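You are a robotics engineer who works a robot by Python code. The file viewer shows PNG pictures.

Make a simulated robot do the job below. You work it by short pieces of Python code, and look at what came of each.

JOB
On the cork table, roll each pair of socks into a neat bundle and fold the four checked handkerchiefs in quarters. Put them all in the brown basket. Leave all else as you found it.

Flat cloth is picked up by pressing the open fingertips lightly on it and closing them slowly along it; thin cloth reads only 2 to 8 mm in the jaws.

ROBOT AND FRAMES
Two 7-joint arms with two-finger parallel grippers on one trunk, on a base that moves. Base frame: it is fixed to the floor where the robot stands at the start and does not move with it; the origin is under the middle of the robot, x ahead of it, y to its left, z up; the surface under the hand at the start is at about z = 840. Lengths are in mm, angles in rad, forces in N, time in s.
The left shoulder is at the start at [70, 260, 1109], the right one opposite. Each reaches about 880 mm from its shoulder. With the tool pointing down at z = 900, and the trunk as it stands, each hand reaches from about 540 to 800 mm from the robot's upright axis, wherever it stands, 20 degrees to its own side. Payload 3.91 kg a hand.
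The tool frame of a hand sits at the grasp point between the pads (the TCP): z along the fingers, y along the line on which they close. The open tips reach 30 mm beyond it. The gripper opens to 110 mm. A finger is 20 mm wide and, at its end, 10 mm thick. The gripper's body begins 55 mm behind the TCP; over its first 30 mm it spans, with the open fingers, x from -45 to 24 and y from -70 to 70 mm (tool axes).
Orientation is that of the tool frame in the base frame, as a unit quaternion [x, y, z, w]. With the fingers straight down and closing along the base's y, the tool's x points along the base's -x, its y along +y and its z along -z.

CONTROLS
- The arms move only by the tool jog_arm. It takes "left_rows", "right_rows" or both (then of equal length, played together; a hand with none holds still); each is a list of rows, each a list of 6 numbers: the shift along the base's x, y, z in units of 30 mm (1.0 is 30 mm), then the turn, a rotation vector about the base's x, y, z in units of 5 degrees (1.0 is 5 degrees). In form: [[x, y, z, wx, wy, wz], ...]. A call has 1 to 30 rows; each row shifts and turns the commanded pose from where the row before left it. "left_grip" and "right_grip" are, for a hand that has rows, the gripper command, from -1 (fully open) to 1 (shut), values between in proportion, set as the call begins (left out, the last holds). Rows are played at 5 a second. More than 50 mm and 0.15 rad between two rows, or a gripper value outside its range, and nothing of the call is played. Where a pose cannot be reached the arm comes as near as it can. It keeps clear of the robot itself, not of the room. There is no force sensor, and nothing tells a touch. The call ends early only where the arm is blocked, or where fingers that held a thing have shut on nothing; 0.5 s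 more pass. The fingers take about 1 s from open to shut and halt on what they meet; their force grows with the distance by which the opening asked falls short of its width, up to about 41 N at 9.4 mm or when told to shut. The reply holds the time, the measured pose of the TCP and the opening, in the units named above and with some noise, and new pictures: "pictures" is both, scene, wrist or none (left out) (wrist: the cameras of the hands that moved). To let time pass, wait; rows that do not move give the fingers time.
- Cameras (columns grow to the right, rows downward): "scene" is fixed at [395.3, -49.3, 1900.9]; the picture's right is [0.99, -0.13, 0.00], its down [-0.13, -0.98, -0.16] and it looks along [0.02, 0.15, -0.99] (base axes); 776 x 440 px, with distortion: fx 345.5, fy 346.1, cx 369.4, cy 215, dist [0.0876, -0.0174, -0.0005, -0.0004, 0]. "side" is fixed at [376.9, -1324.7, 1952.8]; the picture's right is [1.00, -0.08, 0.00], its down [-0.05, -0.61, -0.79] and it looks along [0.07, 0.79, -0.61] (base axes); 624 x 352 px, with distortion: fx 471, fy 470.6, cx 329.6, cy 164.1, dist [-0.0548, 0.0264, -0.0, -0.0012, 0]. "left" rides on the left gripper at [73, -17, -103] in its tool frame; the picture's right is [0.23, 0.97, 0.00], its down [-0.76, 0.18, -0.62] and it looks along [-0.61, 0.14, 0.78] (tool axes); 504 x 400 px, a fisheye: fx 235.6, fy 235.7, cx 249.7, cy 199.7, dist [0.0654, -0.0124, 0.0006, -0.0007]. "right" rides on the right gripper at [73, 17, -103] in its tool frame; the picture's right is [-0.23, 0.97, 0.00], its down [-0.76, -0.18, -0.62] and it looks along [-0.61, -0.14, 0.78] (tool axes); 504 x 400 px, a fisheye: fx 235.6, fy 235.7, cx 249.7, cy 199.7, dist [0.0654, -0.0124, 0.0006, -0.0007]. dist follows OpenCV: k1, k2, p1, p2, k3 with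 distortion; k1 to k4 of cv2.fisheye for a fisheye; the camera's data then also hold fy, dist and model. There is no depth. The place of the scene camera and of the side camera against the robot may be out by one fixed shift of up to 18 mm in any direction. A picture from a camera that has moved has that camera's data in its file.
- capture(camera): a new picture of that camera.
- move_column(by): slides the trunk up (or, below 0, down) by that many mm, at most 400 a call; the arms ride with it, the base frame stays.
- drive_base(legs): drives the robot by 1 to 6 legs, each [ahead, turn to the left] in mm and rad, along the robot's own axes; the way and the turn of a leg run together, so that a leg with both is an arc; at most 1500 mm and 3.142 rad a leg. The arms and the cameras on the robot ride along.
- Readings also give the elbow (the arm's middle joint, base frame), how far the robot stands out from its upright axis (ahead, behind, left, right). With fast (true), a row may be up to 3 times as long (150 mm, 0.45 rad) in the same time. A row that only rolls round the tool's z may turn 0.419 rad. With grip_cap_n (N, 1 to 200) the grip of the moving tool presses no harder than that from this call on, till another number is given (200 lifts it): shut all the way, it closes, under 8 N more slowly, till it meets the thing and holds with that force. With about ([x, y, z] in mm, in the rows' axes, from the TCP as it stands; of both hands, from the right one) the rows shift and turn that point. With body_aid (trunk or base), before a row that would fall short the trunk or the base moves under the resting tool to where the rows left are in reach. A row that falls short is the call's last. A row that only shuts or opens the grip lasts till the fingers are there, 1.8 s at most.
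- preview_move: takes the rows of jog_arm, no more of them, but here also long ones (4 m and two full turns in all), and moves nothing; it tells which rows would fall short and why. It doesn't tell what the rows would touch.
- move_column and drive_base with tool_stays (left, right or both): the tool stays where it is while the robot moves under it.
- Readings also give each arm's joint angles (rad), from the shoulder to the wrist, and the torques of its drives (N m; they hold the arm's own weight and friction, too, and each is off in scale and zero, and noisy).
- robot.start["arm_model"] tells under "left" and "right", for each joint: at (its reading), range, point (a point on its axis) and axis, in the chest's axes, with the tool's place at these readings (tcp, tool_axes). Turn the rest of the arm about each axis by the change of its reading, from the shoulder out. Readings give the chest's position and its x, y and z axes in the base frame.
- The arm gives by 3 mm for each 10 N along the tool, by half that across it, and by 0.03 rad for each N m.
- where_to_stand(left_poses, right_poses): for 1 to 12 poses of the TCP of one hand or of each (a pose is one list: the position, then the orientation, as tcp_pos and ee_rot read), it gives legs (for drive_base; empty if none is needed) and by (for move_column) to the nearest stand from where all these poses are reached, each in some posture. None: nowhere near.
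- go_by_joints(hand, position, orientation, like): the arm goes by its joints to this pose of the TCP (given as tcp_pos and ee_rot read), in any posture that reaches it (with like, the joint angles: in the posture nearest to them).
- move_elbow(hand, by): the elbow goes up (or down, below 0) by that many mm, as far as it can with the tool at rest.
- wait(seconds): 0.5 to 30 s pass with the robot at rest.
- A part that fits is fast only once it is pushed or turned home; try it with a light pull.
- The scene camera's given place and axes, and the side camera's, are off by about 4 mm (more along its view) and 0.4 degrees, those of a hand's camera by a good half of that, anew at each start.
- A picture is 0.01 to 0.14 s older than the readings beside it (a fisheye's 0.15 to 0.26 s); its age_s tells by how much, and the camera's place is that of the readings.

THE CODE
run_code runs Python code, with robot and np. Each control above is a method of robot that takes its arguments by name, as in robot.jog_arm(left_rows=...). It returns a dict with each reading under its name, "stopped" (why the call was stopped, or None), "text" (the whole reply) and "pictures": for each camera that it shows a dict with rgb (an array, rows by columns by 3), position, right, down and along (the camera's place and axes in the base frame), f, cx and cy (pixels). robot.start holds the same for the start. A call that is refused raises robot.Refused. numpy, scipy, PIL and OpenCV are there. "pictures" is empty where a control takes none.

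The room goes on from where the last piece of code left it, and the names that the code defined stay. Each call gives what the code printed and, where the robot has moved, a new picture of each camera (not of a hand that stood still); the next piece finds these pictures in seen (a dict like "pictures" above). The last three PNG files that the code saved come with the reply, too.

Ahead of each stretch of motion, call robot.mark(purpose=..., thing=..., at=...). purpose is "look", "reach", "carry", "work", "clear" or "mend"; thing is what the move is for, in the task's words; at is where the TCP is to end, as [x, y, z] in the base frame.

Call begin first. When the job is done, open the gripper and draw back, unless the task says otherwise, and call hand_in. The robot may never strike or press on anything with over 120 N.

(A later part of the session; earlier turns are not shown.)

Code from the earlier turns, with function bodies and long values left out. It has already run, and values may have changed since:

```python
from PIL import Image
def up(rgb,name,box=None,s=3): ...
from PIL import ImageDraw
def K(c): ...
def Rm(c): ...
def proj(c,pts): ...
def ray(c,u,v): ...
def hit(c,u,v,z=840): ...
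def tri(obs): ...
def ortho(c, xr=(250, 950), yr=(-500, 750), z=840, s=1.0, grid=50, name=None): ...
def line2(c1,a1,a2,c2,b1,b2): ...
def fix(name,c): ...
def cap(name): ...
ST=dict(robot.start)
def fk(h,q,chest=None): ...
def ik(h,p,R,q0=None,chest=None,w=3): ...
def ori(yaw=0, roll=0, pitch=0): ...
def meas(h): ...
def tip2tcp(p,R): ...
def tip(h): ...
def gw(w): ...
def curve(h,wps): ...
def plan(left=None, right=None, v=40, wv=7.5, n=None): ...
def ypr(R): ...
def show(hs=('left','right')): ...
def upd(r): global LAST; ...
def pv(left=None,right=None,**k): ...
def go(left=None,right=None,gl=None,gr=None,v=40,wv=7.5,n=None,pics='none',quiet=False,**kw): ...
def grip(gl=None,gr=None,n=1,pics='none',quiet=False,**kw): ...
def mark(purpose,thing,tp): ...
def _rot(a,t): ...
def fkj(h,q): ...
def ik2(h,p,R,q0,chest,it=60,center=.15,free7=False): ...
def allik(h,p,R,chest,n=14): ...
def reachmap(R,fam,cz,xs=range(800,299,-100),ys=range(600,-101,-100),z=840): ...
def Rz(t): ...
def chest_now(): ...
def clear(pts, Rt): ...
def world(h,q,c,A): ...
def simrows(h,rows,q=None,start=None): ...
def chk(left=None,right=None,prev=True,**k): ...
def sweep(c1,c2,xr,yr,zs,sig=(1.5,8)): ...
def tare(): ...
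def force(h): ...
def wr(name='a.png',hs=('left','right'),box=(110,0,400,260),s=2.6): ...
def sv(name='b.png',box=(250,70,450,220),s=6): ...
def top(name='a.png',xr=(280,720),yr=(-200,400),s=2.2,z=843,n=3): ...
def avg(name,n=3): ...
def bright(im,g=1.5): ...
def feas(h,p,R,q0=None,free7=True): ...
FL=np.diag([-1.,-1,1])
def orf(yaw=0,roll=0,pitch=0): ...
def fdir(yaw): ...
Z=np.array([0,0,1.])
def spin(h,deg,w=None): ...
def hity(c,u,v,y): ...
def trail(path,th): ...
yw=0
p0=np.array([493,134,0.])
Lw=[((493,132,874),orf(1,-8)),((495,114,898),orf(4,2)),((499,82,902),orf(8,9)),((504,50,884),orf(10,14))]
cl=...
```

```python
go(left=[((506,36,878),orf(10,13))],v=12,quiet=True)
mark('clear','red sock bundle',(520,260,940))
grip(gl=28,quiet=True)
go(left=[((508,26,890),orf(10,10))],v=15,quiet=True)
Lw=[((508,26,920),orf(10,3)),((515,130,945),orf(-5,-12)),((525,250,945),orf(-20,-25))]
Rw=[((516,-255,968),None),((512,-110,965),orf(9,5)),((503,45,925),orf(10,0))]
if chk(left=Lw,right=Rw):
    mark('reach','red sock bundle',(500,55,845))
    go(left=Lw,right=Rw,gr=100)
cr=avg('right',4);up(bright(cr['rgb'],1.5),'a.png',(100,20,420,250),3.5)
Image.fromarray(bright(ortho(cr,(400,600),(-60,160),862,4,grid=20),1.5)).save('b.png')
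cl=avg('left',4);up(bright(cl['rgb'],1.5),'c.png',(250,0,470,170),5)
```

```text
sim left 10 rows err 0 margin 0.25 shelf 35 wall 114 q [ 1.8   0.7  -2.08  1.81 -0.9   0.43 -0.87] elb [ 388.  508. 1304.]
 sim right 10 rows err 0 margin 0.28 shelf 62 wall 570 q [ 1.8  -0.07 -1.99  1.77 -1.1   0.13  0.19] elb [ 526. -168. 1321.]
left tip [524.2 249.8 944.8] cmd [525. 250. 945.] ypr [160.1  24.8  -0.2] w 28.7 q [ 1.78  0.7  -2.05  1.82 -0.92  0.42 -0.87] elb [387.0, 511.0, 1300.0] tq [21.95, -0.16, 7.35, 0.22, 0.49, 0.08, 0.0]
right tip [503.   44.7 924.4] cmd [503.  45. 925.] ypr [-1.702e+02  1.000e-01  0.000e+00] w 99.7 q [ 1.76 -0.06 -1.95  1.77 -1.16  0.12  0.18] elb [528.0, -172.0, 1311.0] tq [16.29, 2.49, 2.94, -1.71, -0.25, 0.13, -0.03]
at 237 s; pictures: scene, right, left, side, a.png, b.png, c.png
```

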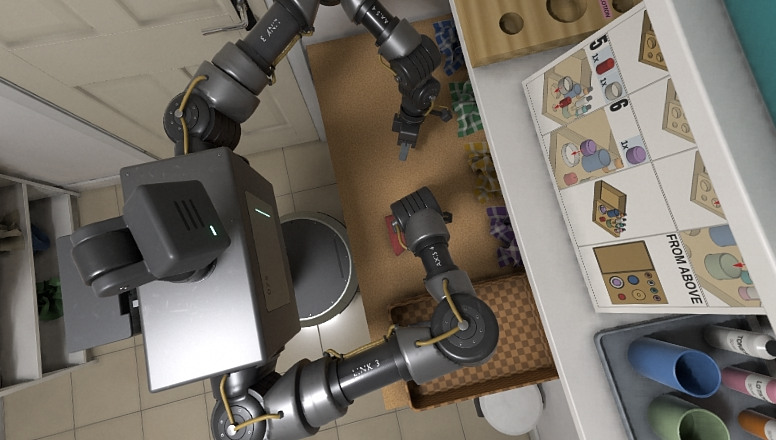

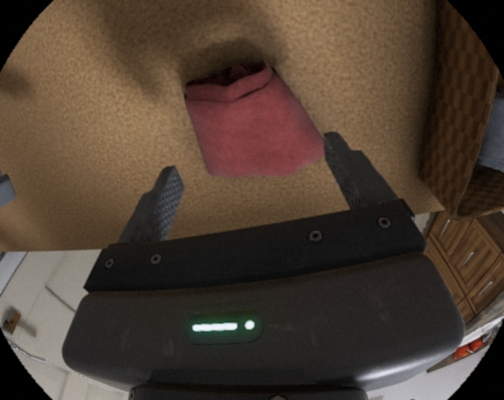

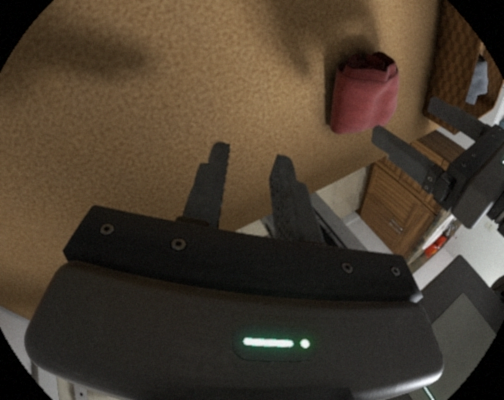

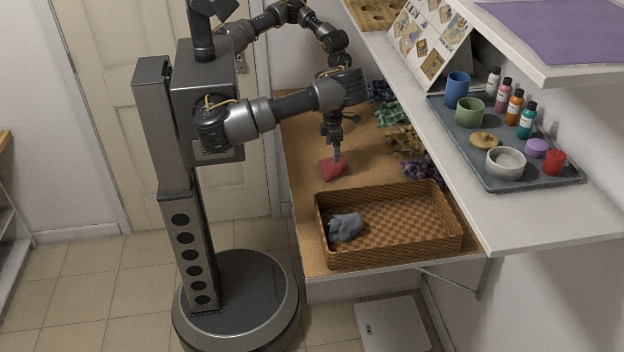

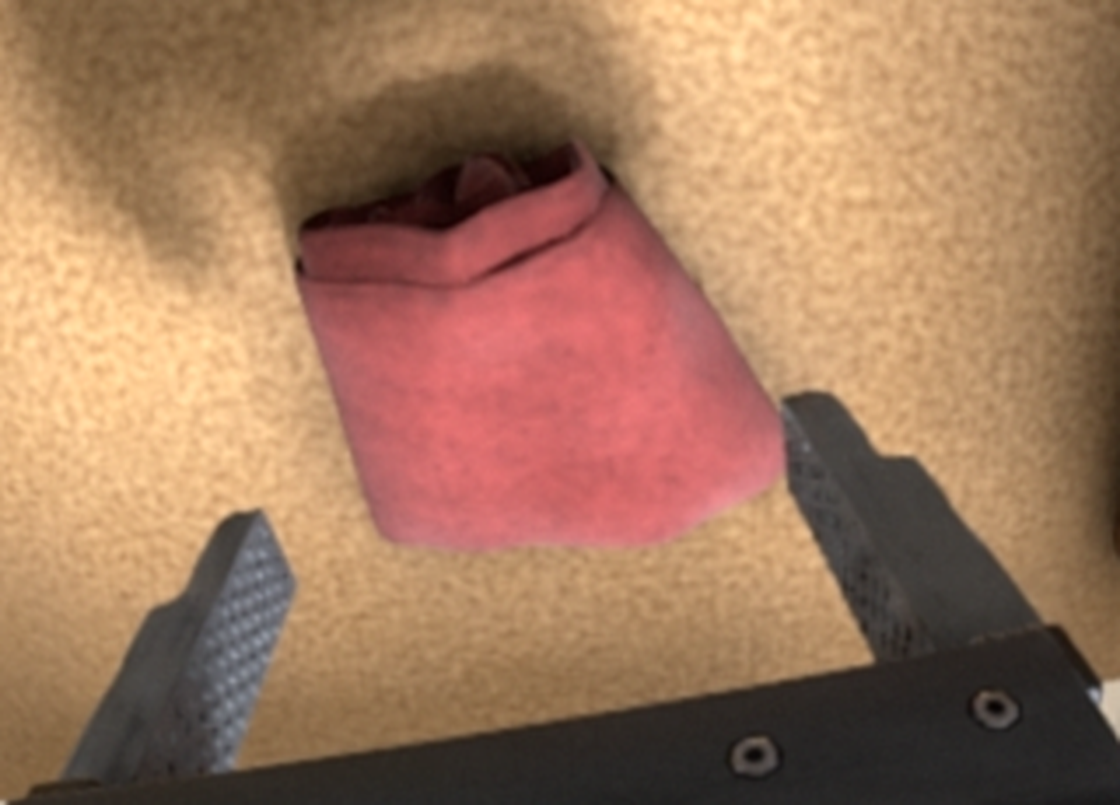

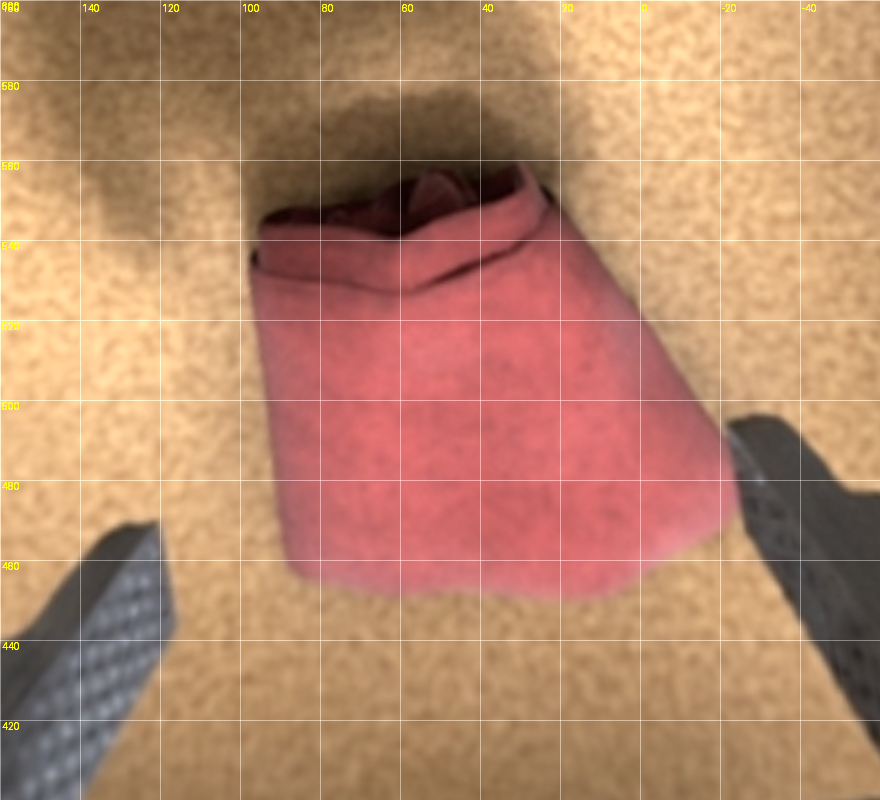

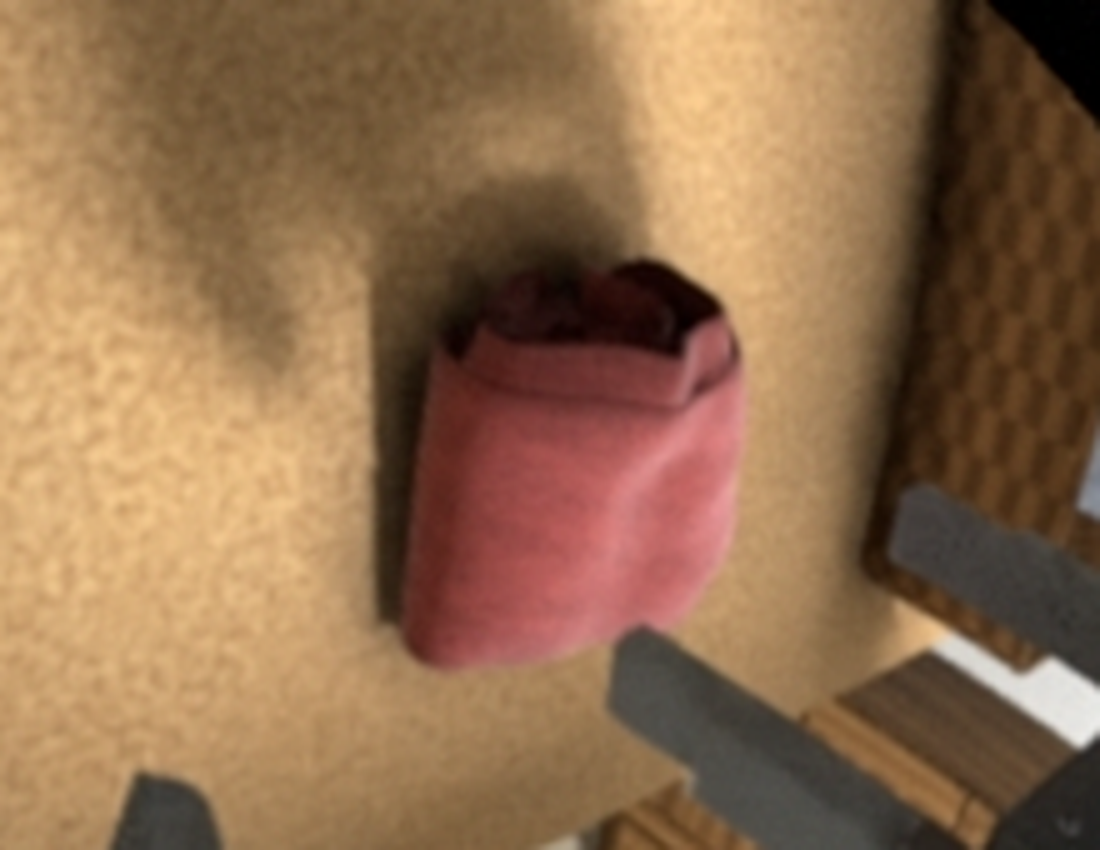

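```python
Rw=[((500,66,900),orf(8,-5)),((499,72,872),orf(8,-9)),((499,72,846),None)]
if chk(right=Rw,v=25):
    go(right=Rw,v=25,gr=58,quiet=True)
    grip(gr=0,grip_cap_n=16)
    wr('a.png',hs=('right',),box=(120,20,400,240),s=3.3)
sd=avg('side');Image.fromarray(bright(ortho(sd,(400,720),(-460,-130),865,3,grid=20),1.4)).save('b.png')
top('c.png',xr=(400,860),yr=(-460,-120),s=2.4,z=865);
```

```text
sim right 5 rows err 0 margin 0.10 shelf 66 wall 527 q [ 1.64 -0.3  -2.11  1.47 -1.17  0.14  0.16] elb [ 501.  -87. 1257.]
right tip [499.2  68.1 850.2] cmd [499.  72. 846.] ypr [-172.2    9.9   -0.4] w 26.7 q [ 1.64 -0.3  -2.1   1.47 -1.2   0.14  0.16] elb [501.0, -87.0, 1258.0] tq [12.04, -0.21, 2.9, -1.0, 2.0, 0.01, 0.09]
at 244 s; pictures: scene, right, side, a.png, b.png, c.png
```

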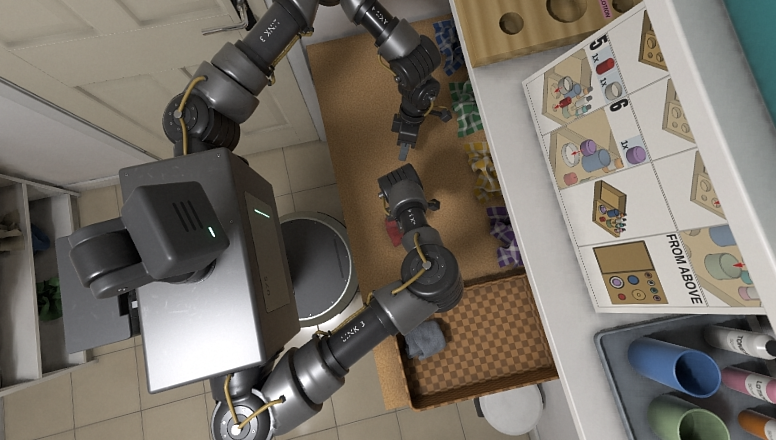

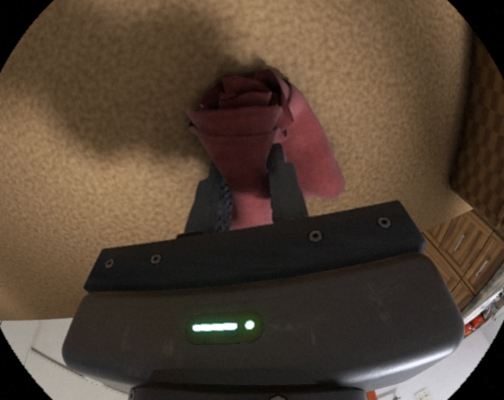

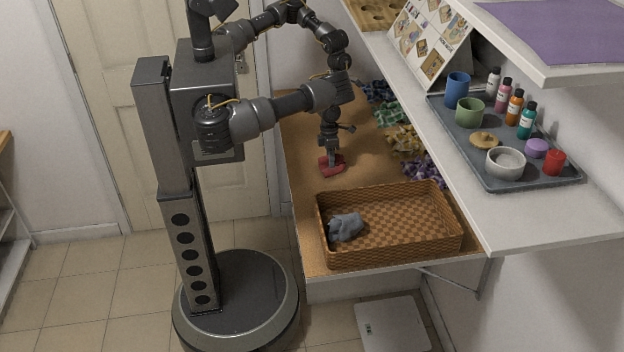

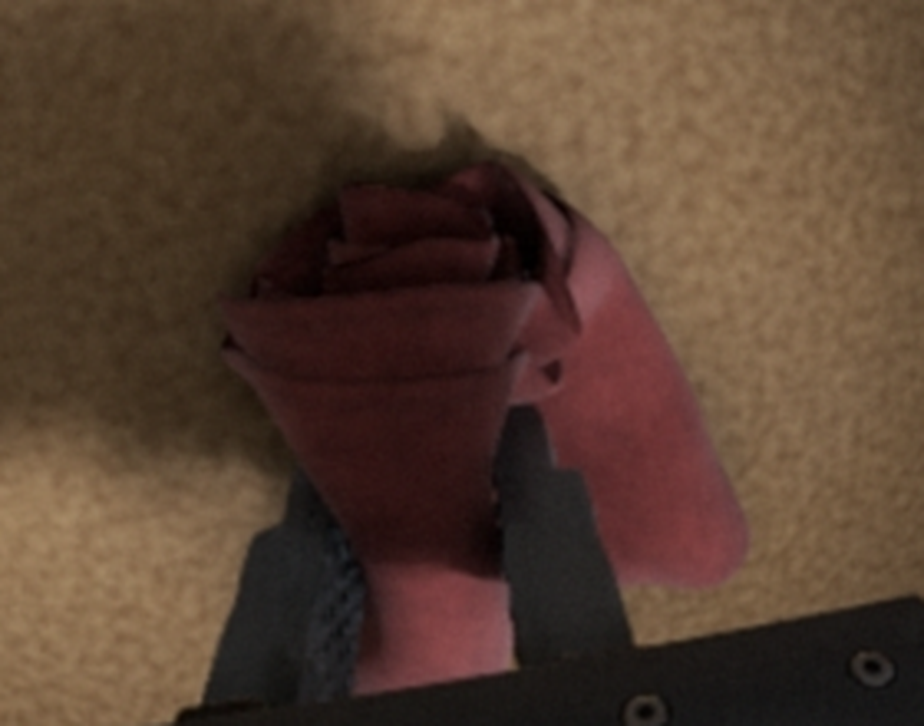

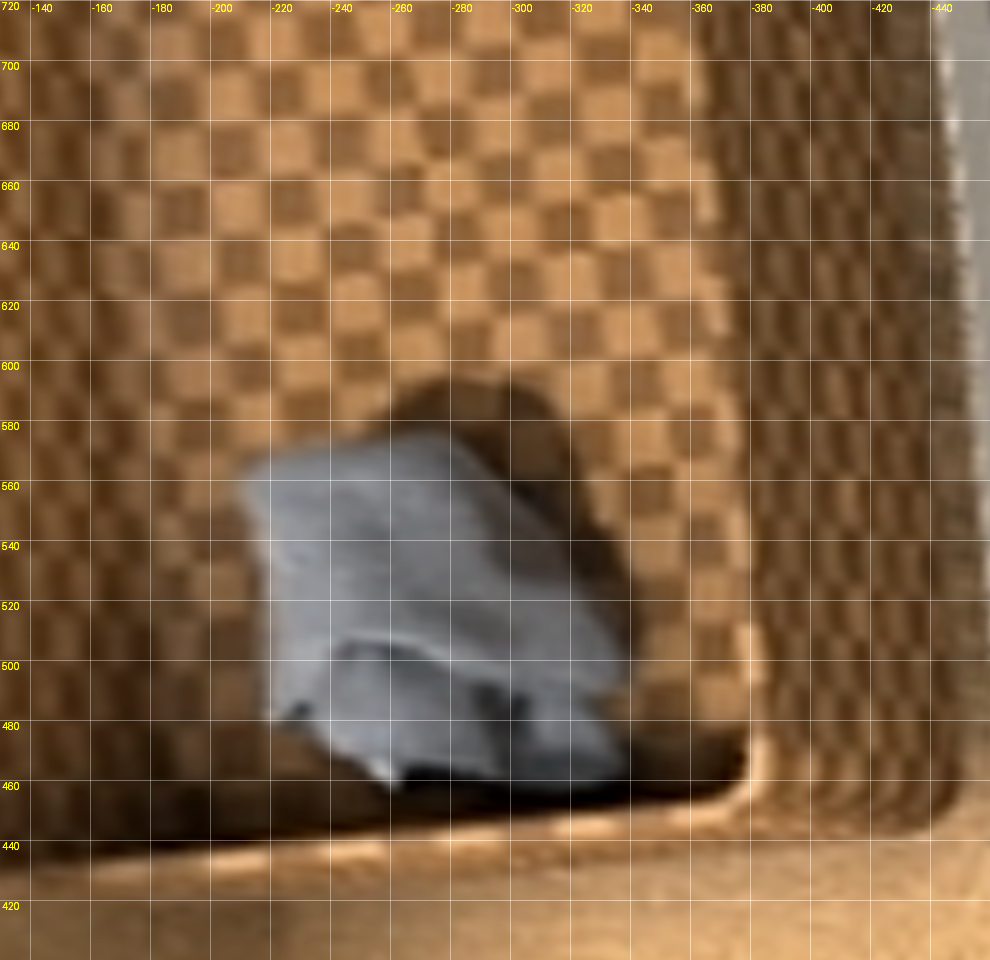

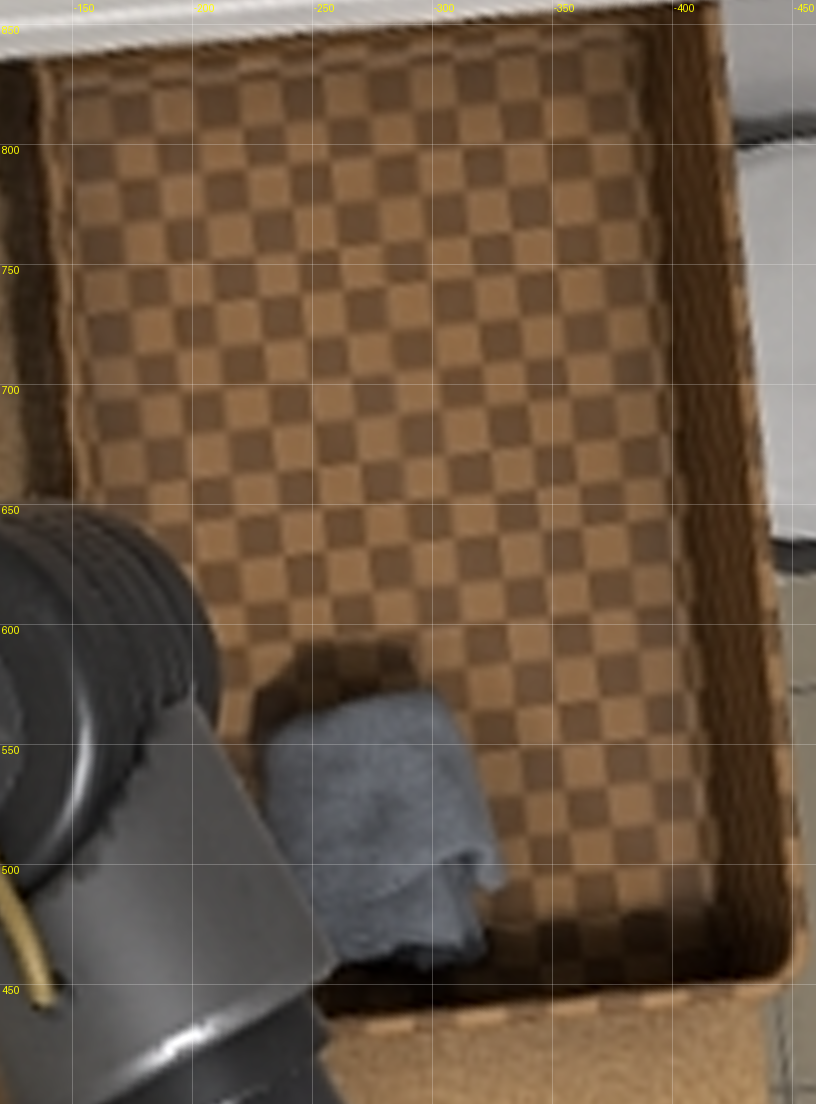

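```python
Rw=[((499,66,890),orf(8,-4)),((502,20,975),orf(8,0)),((510,-150,1005),orf(7,0)),((518,-340,995),orf(5,0)),((520,-385,950),orf(5,-2)),((520,-388,912),orf(5,-4))]
if chk(right=Rw,v=40):
    mark('carry','red sock bundle',(520,-365,865))
    go(right=Rw,v=40)
cr=avg('right',4);up(bright(cr['rgb'],1.7),'a.png',(80,0,420,250),3.2)
sv('b.png',(300,180,420,270),8)
```

```text
sim right 17 rows err 0 margin 0.15 shelf 69 wall 534 q [ 1.94  1.01 -2.29  2.11 -1.19 -0.07 -0.53] elb [ 408. -547. 1309.]
right tip [ 519.9 -388.3  911.3] cmd [ 520. -388.  912.] ypr [-174.7    4.1   -0.2] w 17.6 q [ 1.88  1.04 -2.2   2.11 -1.24 -0.08 -0.54] elb [405.0, -552.0, 1297.0] tq [12.11, -1.26, 2.52, -0.25, -0.44, 0.01, 0.06]
at 248 s; pictures: scene, right, side, a.png, b.png
```

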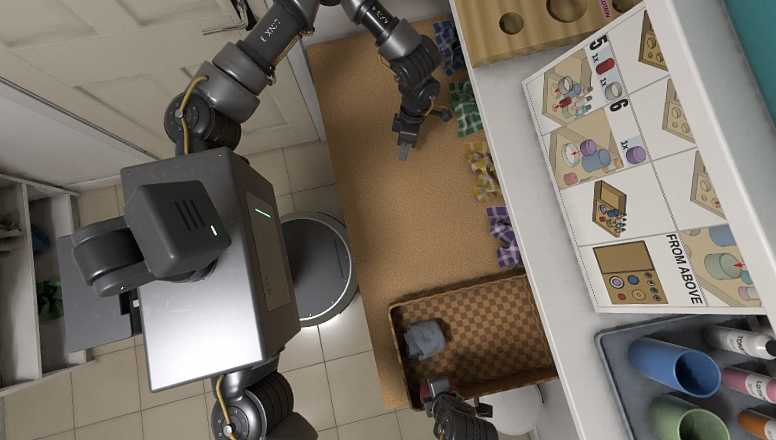

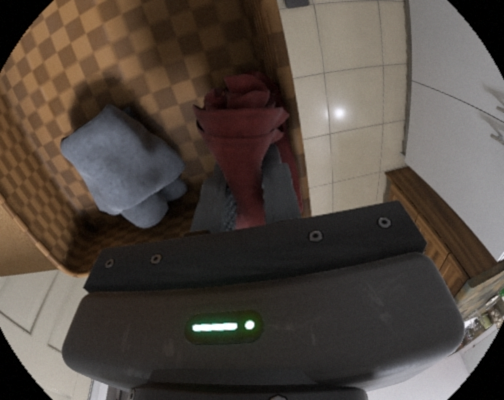

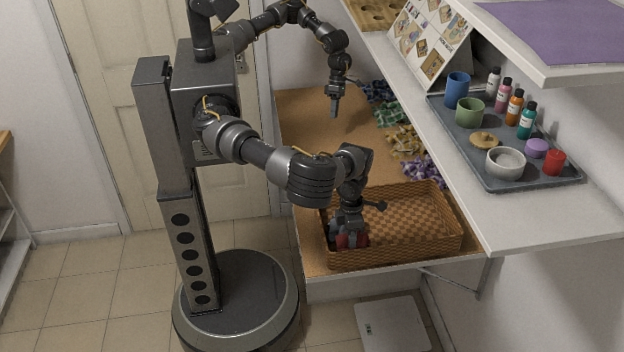

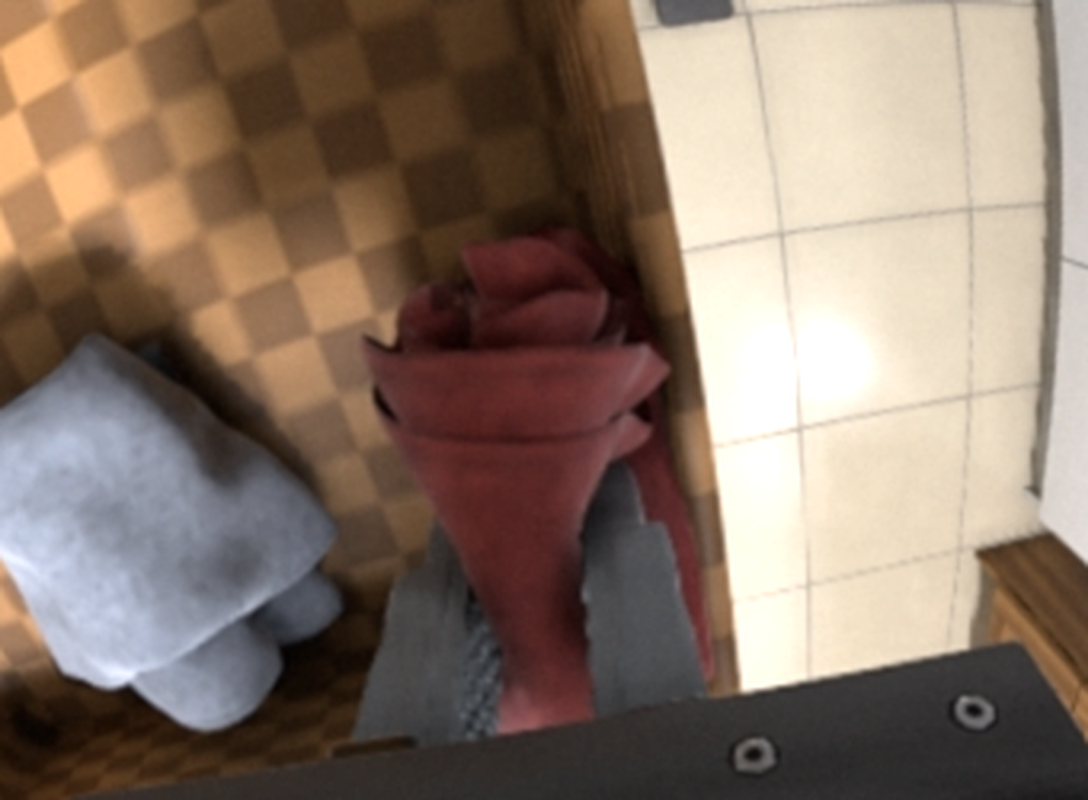

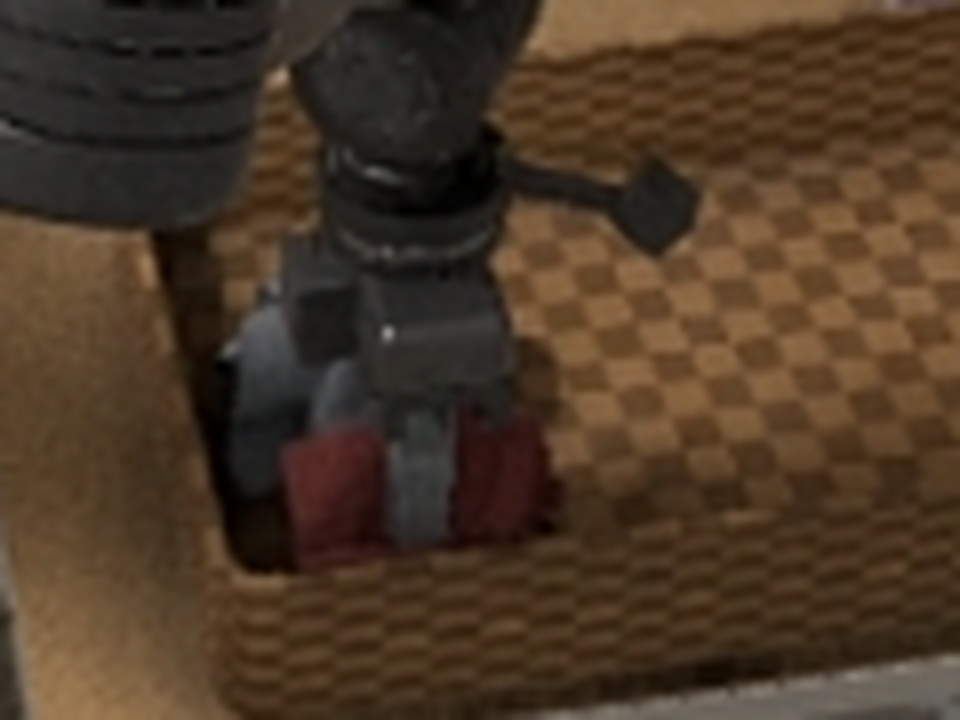

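```python
Rw=[((519,-380,892),orf(6,-7)),((517,-366,872),orf(7,-12)),((516,-360,862),orf(7,-14))]
if chk(right=Rw,v=15):
    go(right=Rw,v=15)
    cr=avg('right',3);up(bright(cr['rgb'],1.7),'a.png',(80,0,420,250),3.2)
    mark('clear','red sock bundle',(520,-330,980))
    grip(gr=40,quiet=True)
    go(right=[((516,-356,885),orf(7,-12)),((517,-352,930),orf(7,-6)),((520,-335,975),orf(6,0))],v=22)
cr=avg('right',4);up(bright(cr['rgb'],1.6),'b.png',(80,0,420,250),3.2)
sv('c.png',(300,180,420,270),8)
```

```text
sim right 5 rows err 0 margin 0.21 shelf 109 wall 880 q [ 1.73  0.79 -2.25  2.11 -1.26 -0.26 -0.31] elb [ 472. -483. 1274.]
right tip [ 515.4 -360.5  862.4] cmd [ 516. -360.  862.] ypr [-173.1   14.2   -0.3] w 17.6 q [ 1.72  0.8  -2.23  2.12 -1.28 -0.27 -0.3 ] elb [471.0, -485.0, 1272.0] tq [13.34, 0.44, 1.6, 0.73, -0.36, 0.25, 0.03]
right tip [ 519.9 -335.3  974.4] cmd [ 520. -335.  975.] ypr [-1.742e+02  2.000e-01  1.000e-01] w 39.8 q [ 2.    0.98 -2.1   2.2  -1.3   0.09 -0.4 ] elb [414.0, -536.0, 1332.0] tq [12.93, -2.73, 3.0, -1.29, -0.36, 0.18, 0.09]
at 254 s; pictures: scene, right, side, a.png, b.png, c.png
```

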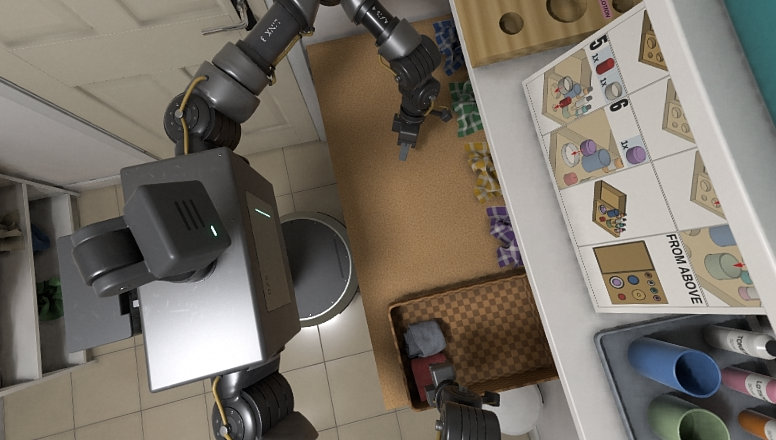

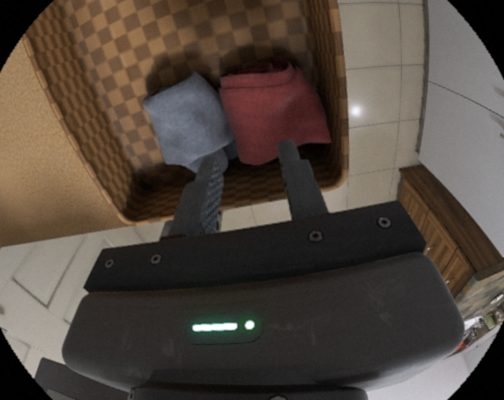

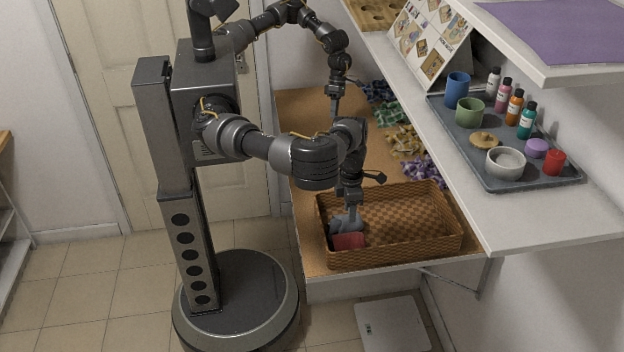

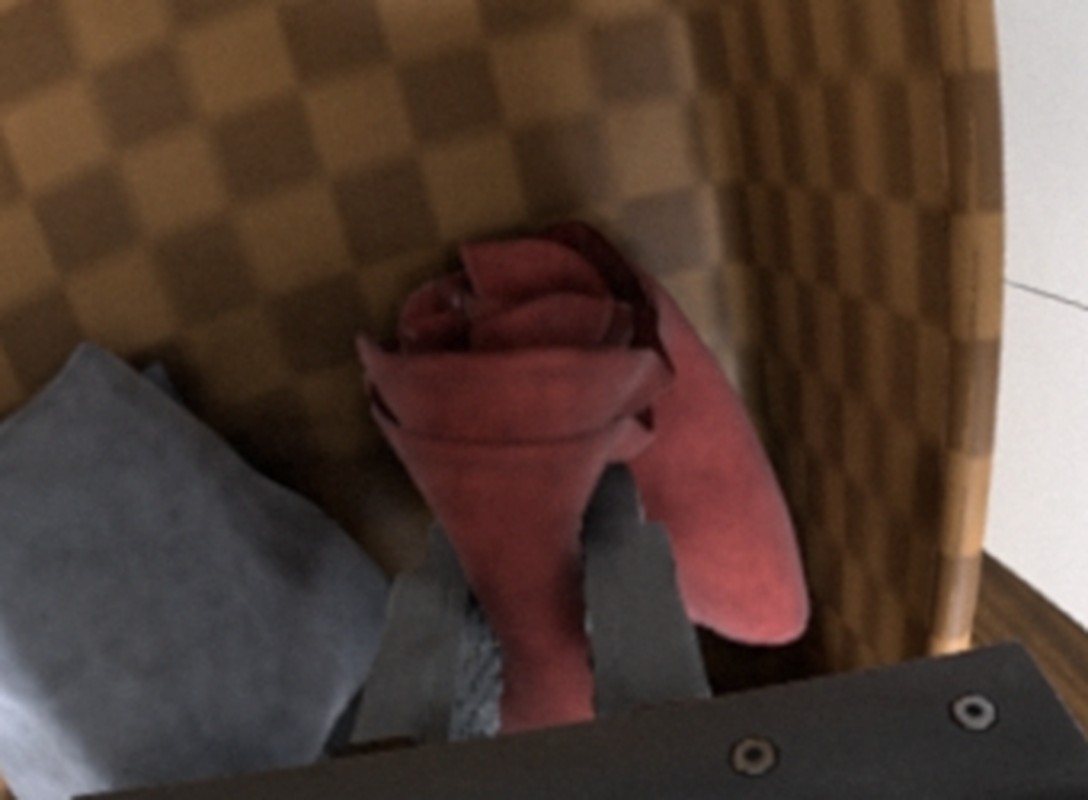

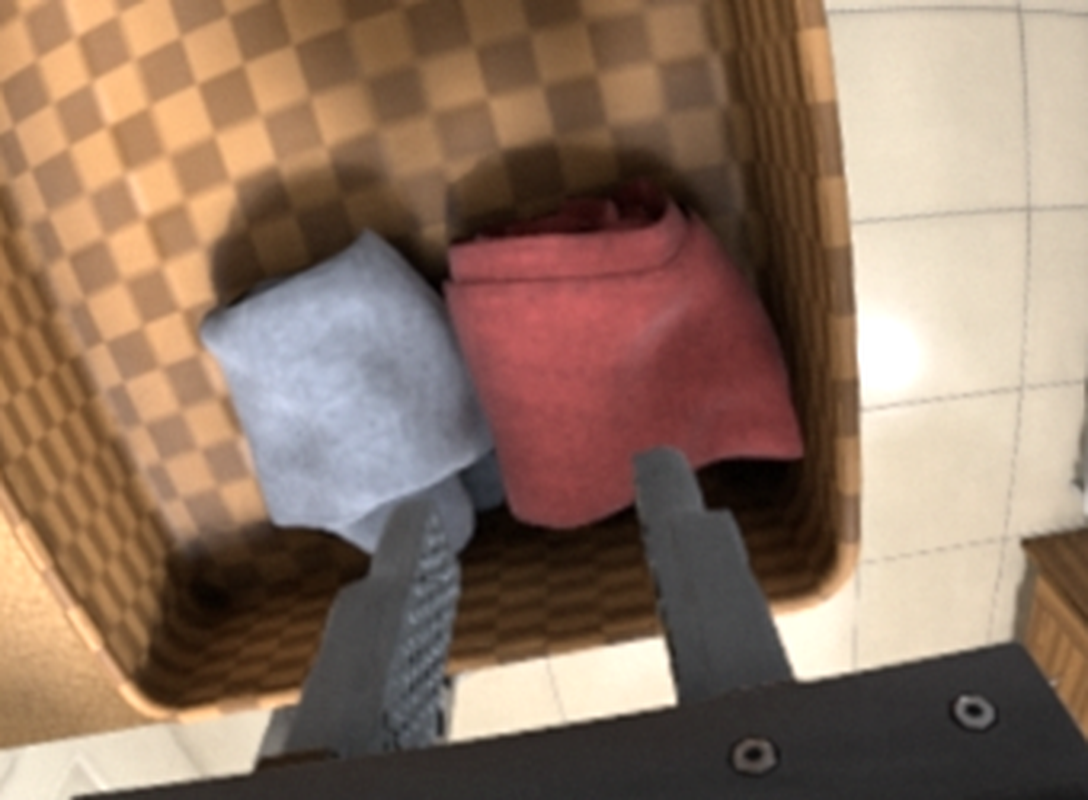

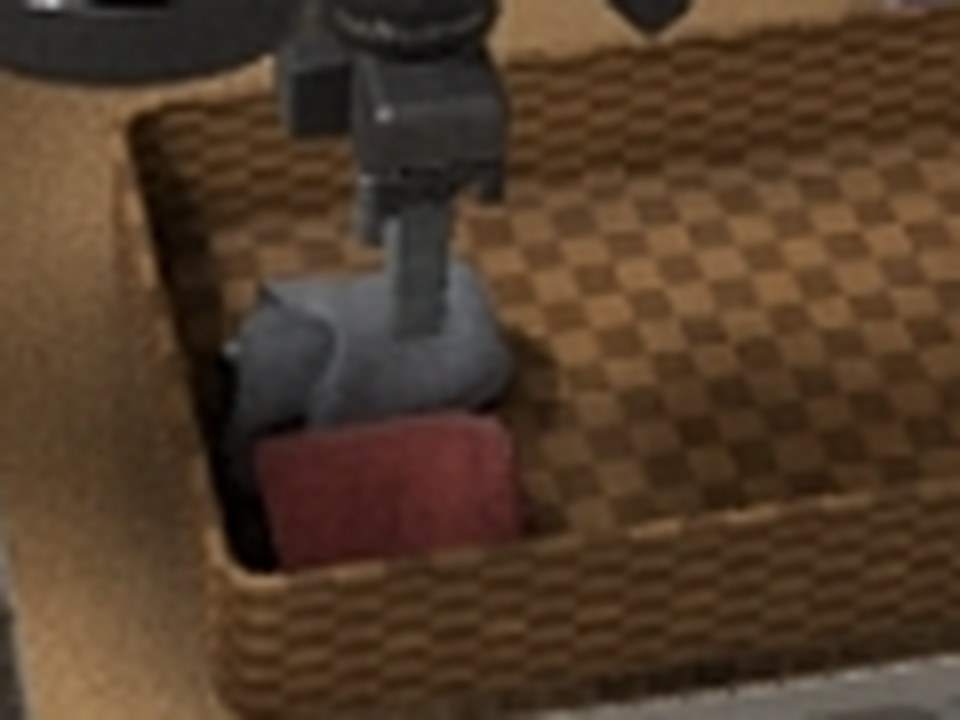

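```python
FAMR={'left':[1.68,.25,-2.15,1.5,-1.02,.14,-.5],'right':[1.66,.2,-2.07,1.73,-1.08,0,-.2]}
c0=np.array(ST['chest position'])
def tab(items,dzs=(0,60,120)):
    for h,p,R in items:
        row=[]
        for dz in dzs:
            ST['chest position']=(c0+[0,0,dz]).tolist()
            e,m,cl,q=feas(h,p,R);row.append('%4.2f/%3d/%3d'%(m,*cl) if e<3 else '     -      ')
        ST['chest position']=c0.tolist()
        print(h[0],p,ypr(R@FL),' | '.join(row))
tab([('left',(738,283,846),orf(5,0,30)),('right',(765,105,846),orf(5,0,30)),('right',(765,105,846),orf(5,0,42)),('right',(765,105,846),orf(25,0,40)),
     ('left',(770,65,846),orf(0,0,35)),('left',(725,535,846),orf(5,0,35)),
     ('left',(450,240,1120),orf(5,-15,10)),('right',(470,-20,1120),orf(5,15,10)),('left',(450,240,1120),orf(5,-30,20)),('right',(470,-20,1120),orf(5,30,20)),
     ('left',(500,240,1120),orf(5,-30,20)),('right',(520,-20,1120),orf(5,30,20)),
     ('left',(610,240,980),orf(5,-25,25)),('right',(630,-20,980),orf(5,25,25)),
     ('left',(480,240,850),orf(5,-25,30)),('right',(500,-20,850),orf(5,25,30)),('left',(430,240,850),orf(5,-25,25)),('right',(450,-20,850),orf(5,25,25)),
     ('left',(560,-20,845),orf(5,0,0)),('right',(550,110,845),orf(5,10,0))])
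top('a.png',xr=(640,860),yr=(-140,740),s=1.8,z=845,n=5);
```

```text
l (738, 283, 846) [ 5.  0. 30.] 0.59/ 83/192 | 0.70/ 84/202 | 0.79/ 85/222
r (765, 105, 846) [ 5.  0. 30.] 0.18/ 88/532 | 0.18/110/532 | 0.00/126/533
r (765, 105, 846) [ 5.  0. 42.] 0.30/130/532 | 0.27/138/532 | 0.18/150/532
r (765, 105, 846) [25.  0. 40.] 0.43/117/558 | 0.39/121/558 | 0.31/123/558
l (770, 65, 846) [-0.  0. 35.] 0.41/ 97/358 | 0.38/102/358 | 0.31/107/358
l (725, 535, 846) [ 5.  0. 35.] 0.86/113/ 69 | 0.88/114/ 89 | 0.75/113/ 99
l (450, 240, 1120) [  5. -15.  10.] 0.09/ 96/ 86 | 0.05/ 96/ 88 | 0.06/ 96/ 90
r (470, -20, 1120) [ 5. 15. 10.] 0.19/ 96/659 | 0.16/ 96/659 | 0.17/ 85/659
l (450, 240, 1120) [  5. -30.  20.]      -       |      -       |      -      
r (470, -20, 1120) [ 5. 30. 20.]      -       |      -       |      -      
l (500, 240, 1120) [  5. -30.  20.] 0.13/ 72/ 35 | 0.12/ 72/ 32 | 0.14/ 72/ 30
r (520, -20, 1120) [ 5. 30. 20.] 0.14/ 72/691 | 0.12/ 72/691 | 0.15/ 72/691
l (610, 240, 980) [  5. -25.  25.] 0.48/ 79/ 78 | 0.55/ 75/ 79 | 0.64/ 75/ 84
r (630, -20, 980) [ 5. 25. 25.] 0.50/ 65/690 | 0.57/ 58/690 | 0.66/ 56/690
l (480, 240, 850) [  5. -25.  30.] 0.22/262/ 33 | 0.36/268/ 41 | 0.53/268/ 56
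r (500, -20, 850) [ 5. 25. 30.] 0.27/117/677 | 0.41/205/677 | 0.57/230/677
l (430, 240, 850) [  5. -25.  25.] 0.12/277/ 23 | 0.27/288/ 29 | 0.44/288/ 43
r (450, -20, 850) [ 5. 25. 25.] 0.17/ 84/674 | 0.33/192/674 | 0.49/240/674
l (560, -20, 845) [ 5.  0. -0.] 0.17/ 81/358 | 0.16/ 88/358 | 0.14/ 84/358
r (550, 110, 845) [ 5. 10.  0.] 0.30/ 63/527 | 0.29/ 72/527 | 0.27/ 85/527
at 254 s; pictures: a.png
```

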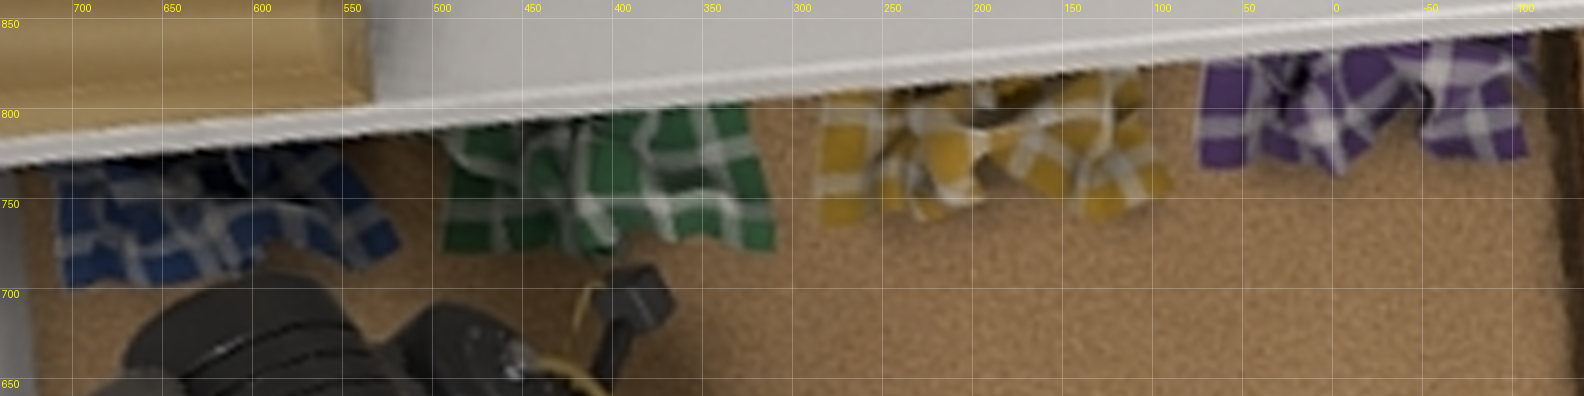

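```python
mark('reach','yellow handkerchief',(742,274,846))
upd(robot.move_column(by=70,tool_stays='both'));print(ST['chest position'])
Lw=[((560,258,935),orf(-10,-15,10)),((650,270,910),orf(0,-3,28)),((730,276,886),orf(2,0,33))]
Rw=[((535,-200,975),orf(10,0,10)),((640,0,930),orf(18,0,30)),((742,96,886),orf(24,0,38))]
if chk(left=Lw,right=Rw):
    go(left=Lw,right=Rw,gl=32,gr=32)
    cl=avg('left',3);cr=avg('right',3)
    Image.fromarray(bright(ortho(cl,(680,900),(140,360),842,4,grid=20),1.2)).save('a.png')
    Image.fromarray(bright(ortho(cr,(680,900),(20,240),842,4,grid=20),1.2)).save('b.png')
```

```text
[67.7, -10.2, 1319.2]
 sim left 14 rows err 0 margin 0.48 shelf 33 wall 114 q [ 1.44  0.45 -2.03  1.4  -0.65 -0.47 -0.77] elb [ 442.  430. 1260.]
 sim right 14 rows err 0 margin 0.28 shelf 53 wall 562 q [ 1.42 -0.05 -2.09  1.14 -0.62 -0.46 -0.72] elb [ 527. -176. 1246.]
left tip [729.1 275.9 885.7] cmd [730. 276. 886.] ypr [-178.     0.2  -32.8] w 31.6 q [ 1.48  0.43 -2.11  1.4  -0.62 -0.44 -0.72] elb [446.0, 425.0, 1271.0] tq [25.84, 0.33, 7.12, -0.64, 0.88, -0.53, 0.0]
right tip [741.9  96.1 885.9] cmd [742.  96. 886.] ypr [-1.562e+02 -1.000e-01 -3.780e+01] w 31.6 q [ 1.43 -0.06 -2.12  1.14 -0.61 -0.44 -0.69] elb [527.0, -173.0, 1250.0] tq [19.96, 0.48, 2.13, -1.73, 0.48, -0.28, 0.03]
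at 259 s; pictures: scene, right, left, side, a.png, b.png
```

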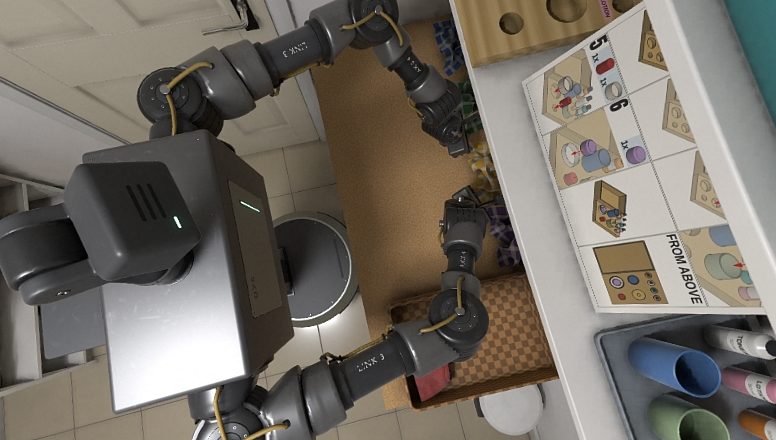

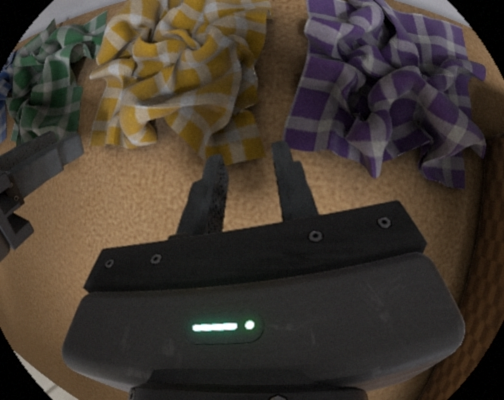

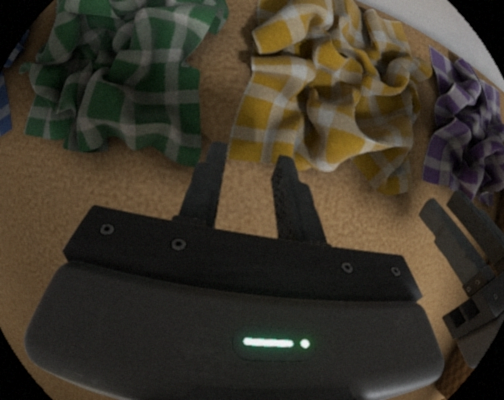

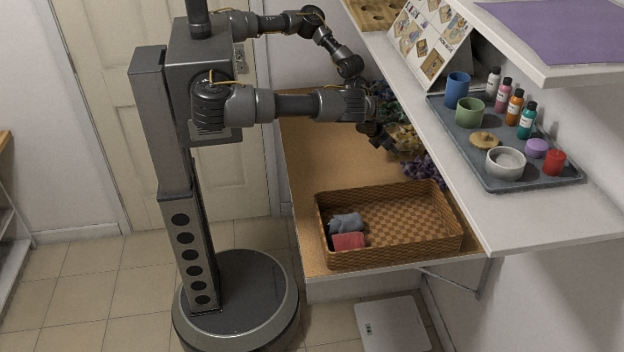

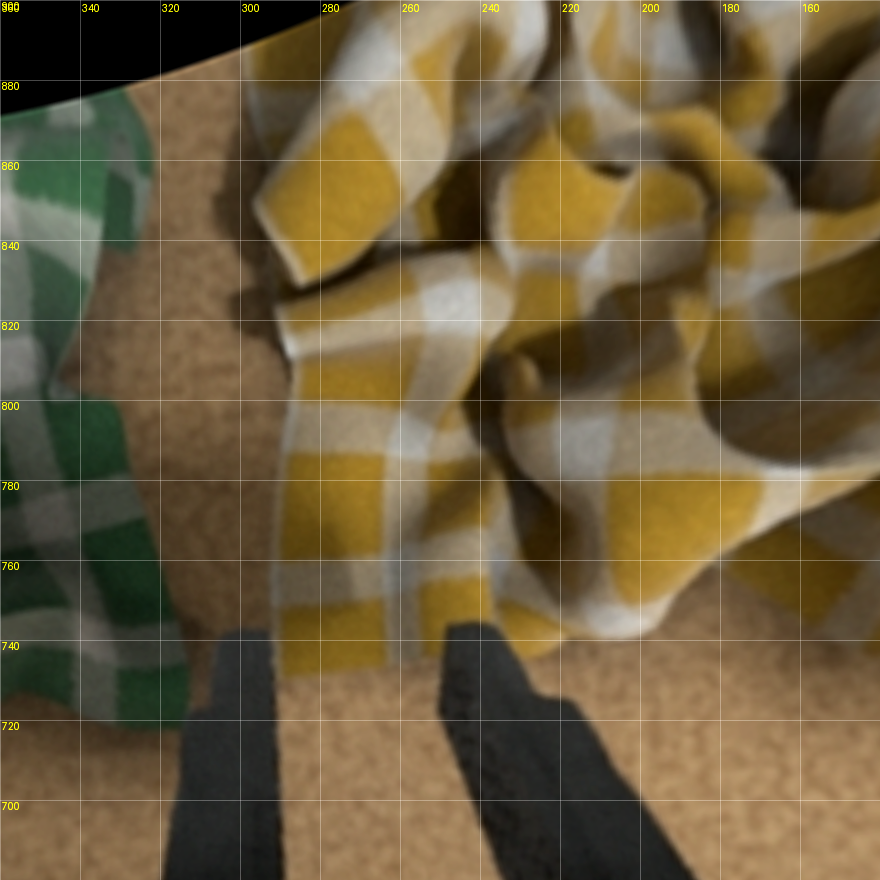

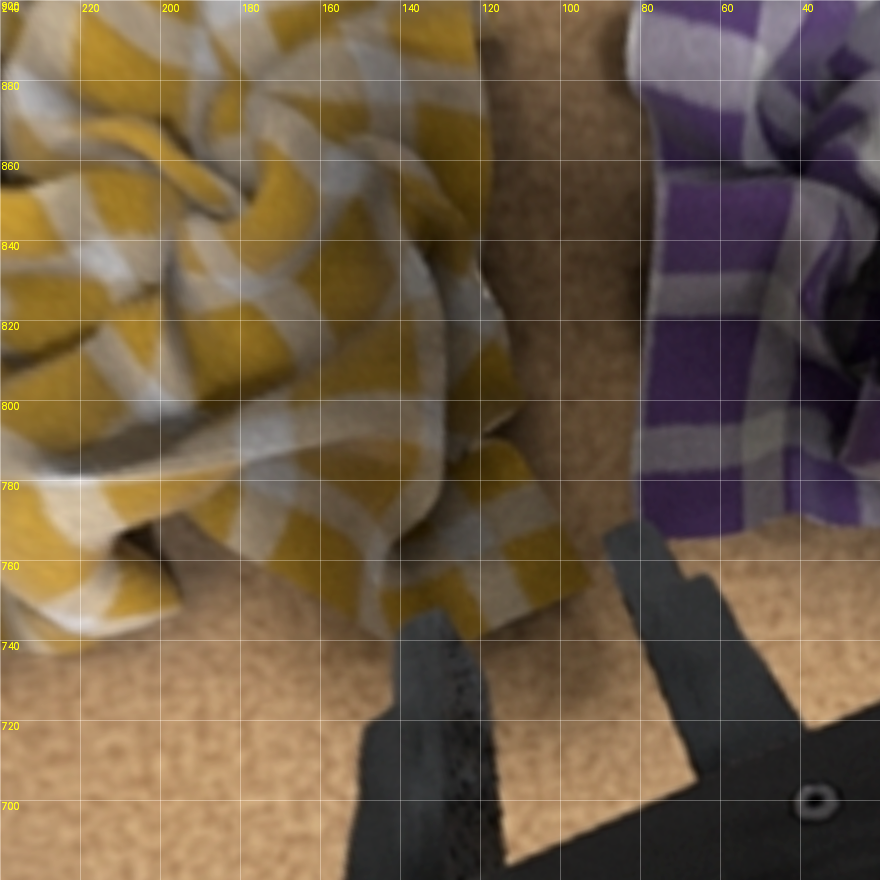

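```python
def overlay(h,cc,name=None,box=(170,100,330,230),s=6,g=2.0):
    p,R=meas(h);w=ST[h+'_gripper_width']/2
    I=Image.fromarray(bright(cc['rgb'],g)).crop(box).resize(((box[2]-box[0])*s,(box[3]-box[1])*s),Image.LANCZOS);D=ImageDraw.Draw(I)
    for sg in(-1,1):
        q=[[10,sg*w,0],[10,sg*w,30],[-10,sg*w,30],[-10,sg*(w+10),30],[10,sg*(w+10),30],[10,sg*w,30]]
        uv=(proj(cc,p+np.array(q)@R.T)-box[:2]+.5)*s
        D.line([tuple(x) for x in uv],fill=(255,0,0))
    I.save(name)
overlay('left',cl,'a.png');overlay('right',cr,'b.png')
```

```text
at 259 s; pictures: a.png, b.png
```

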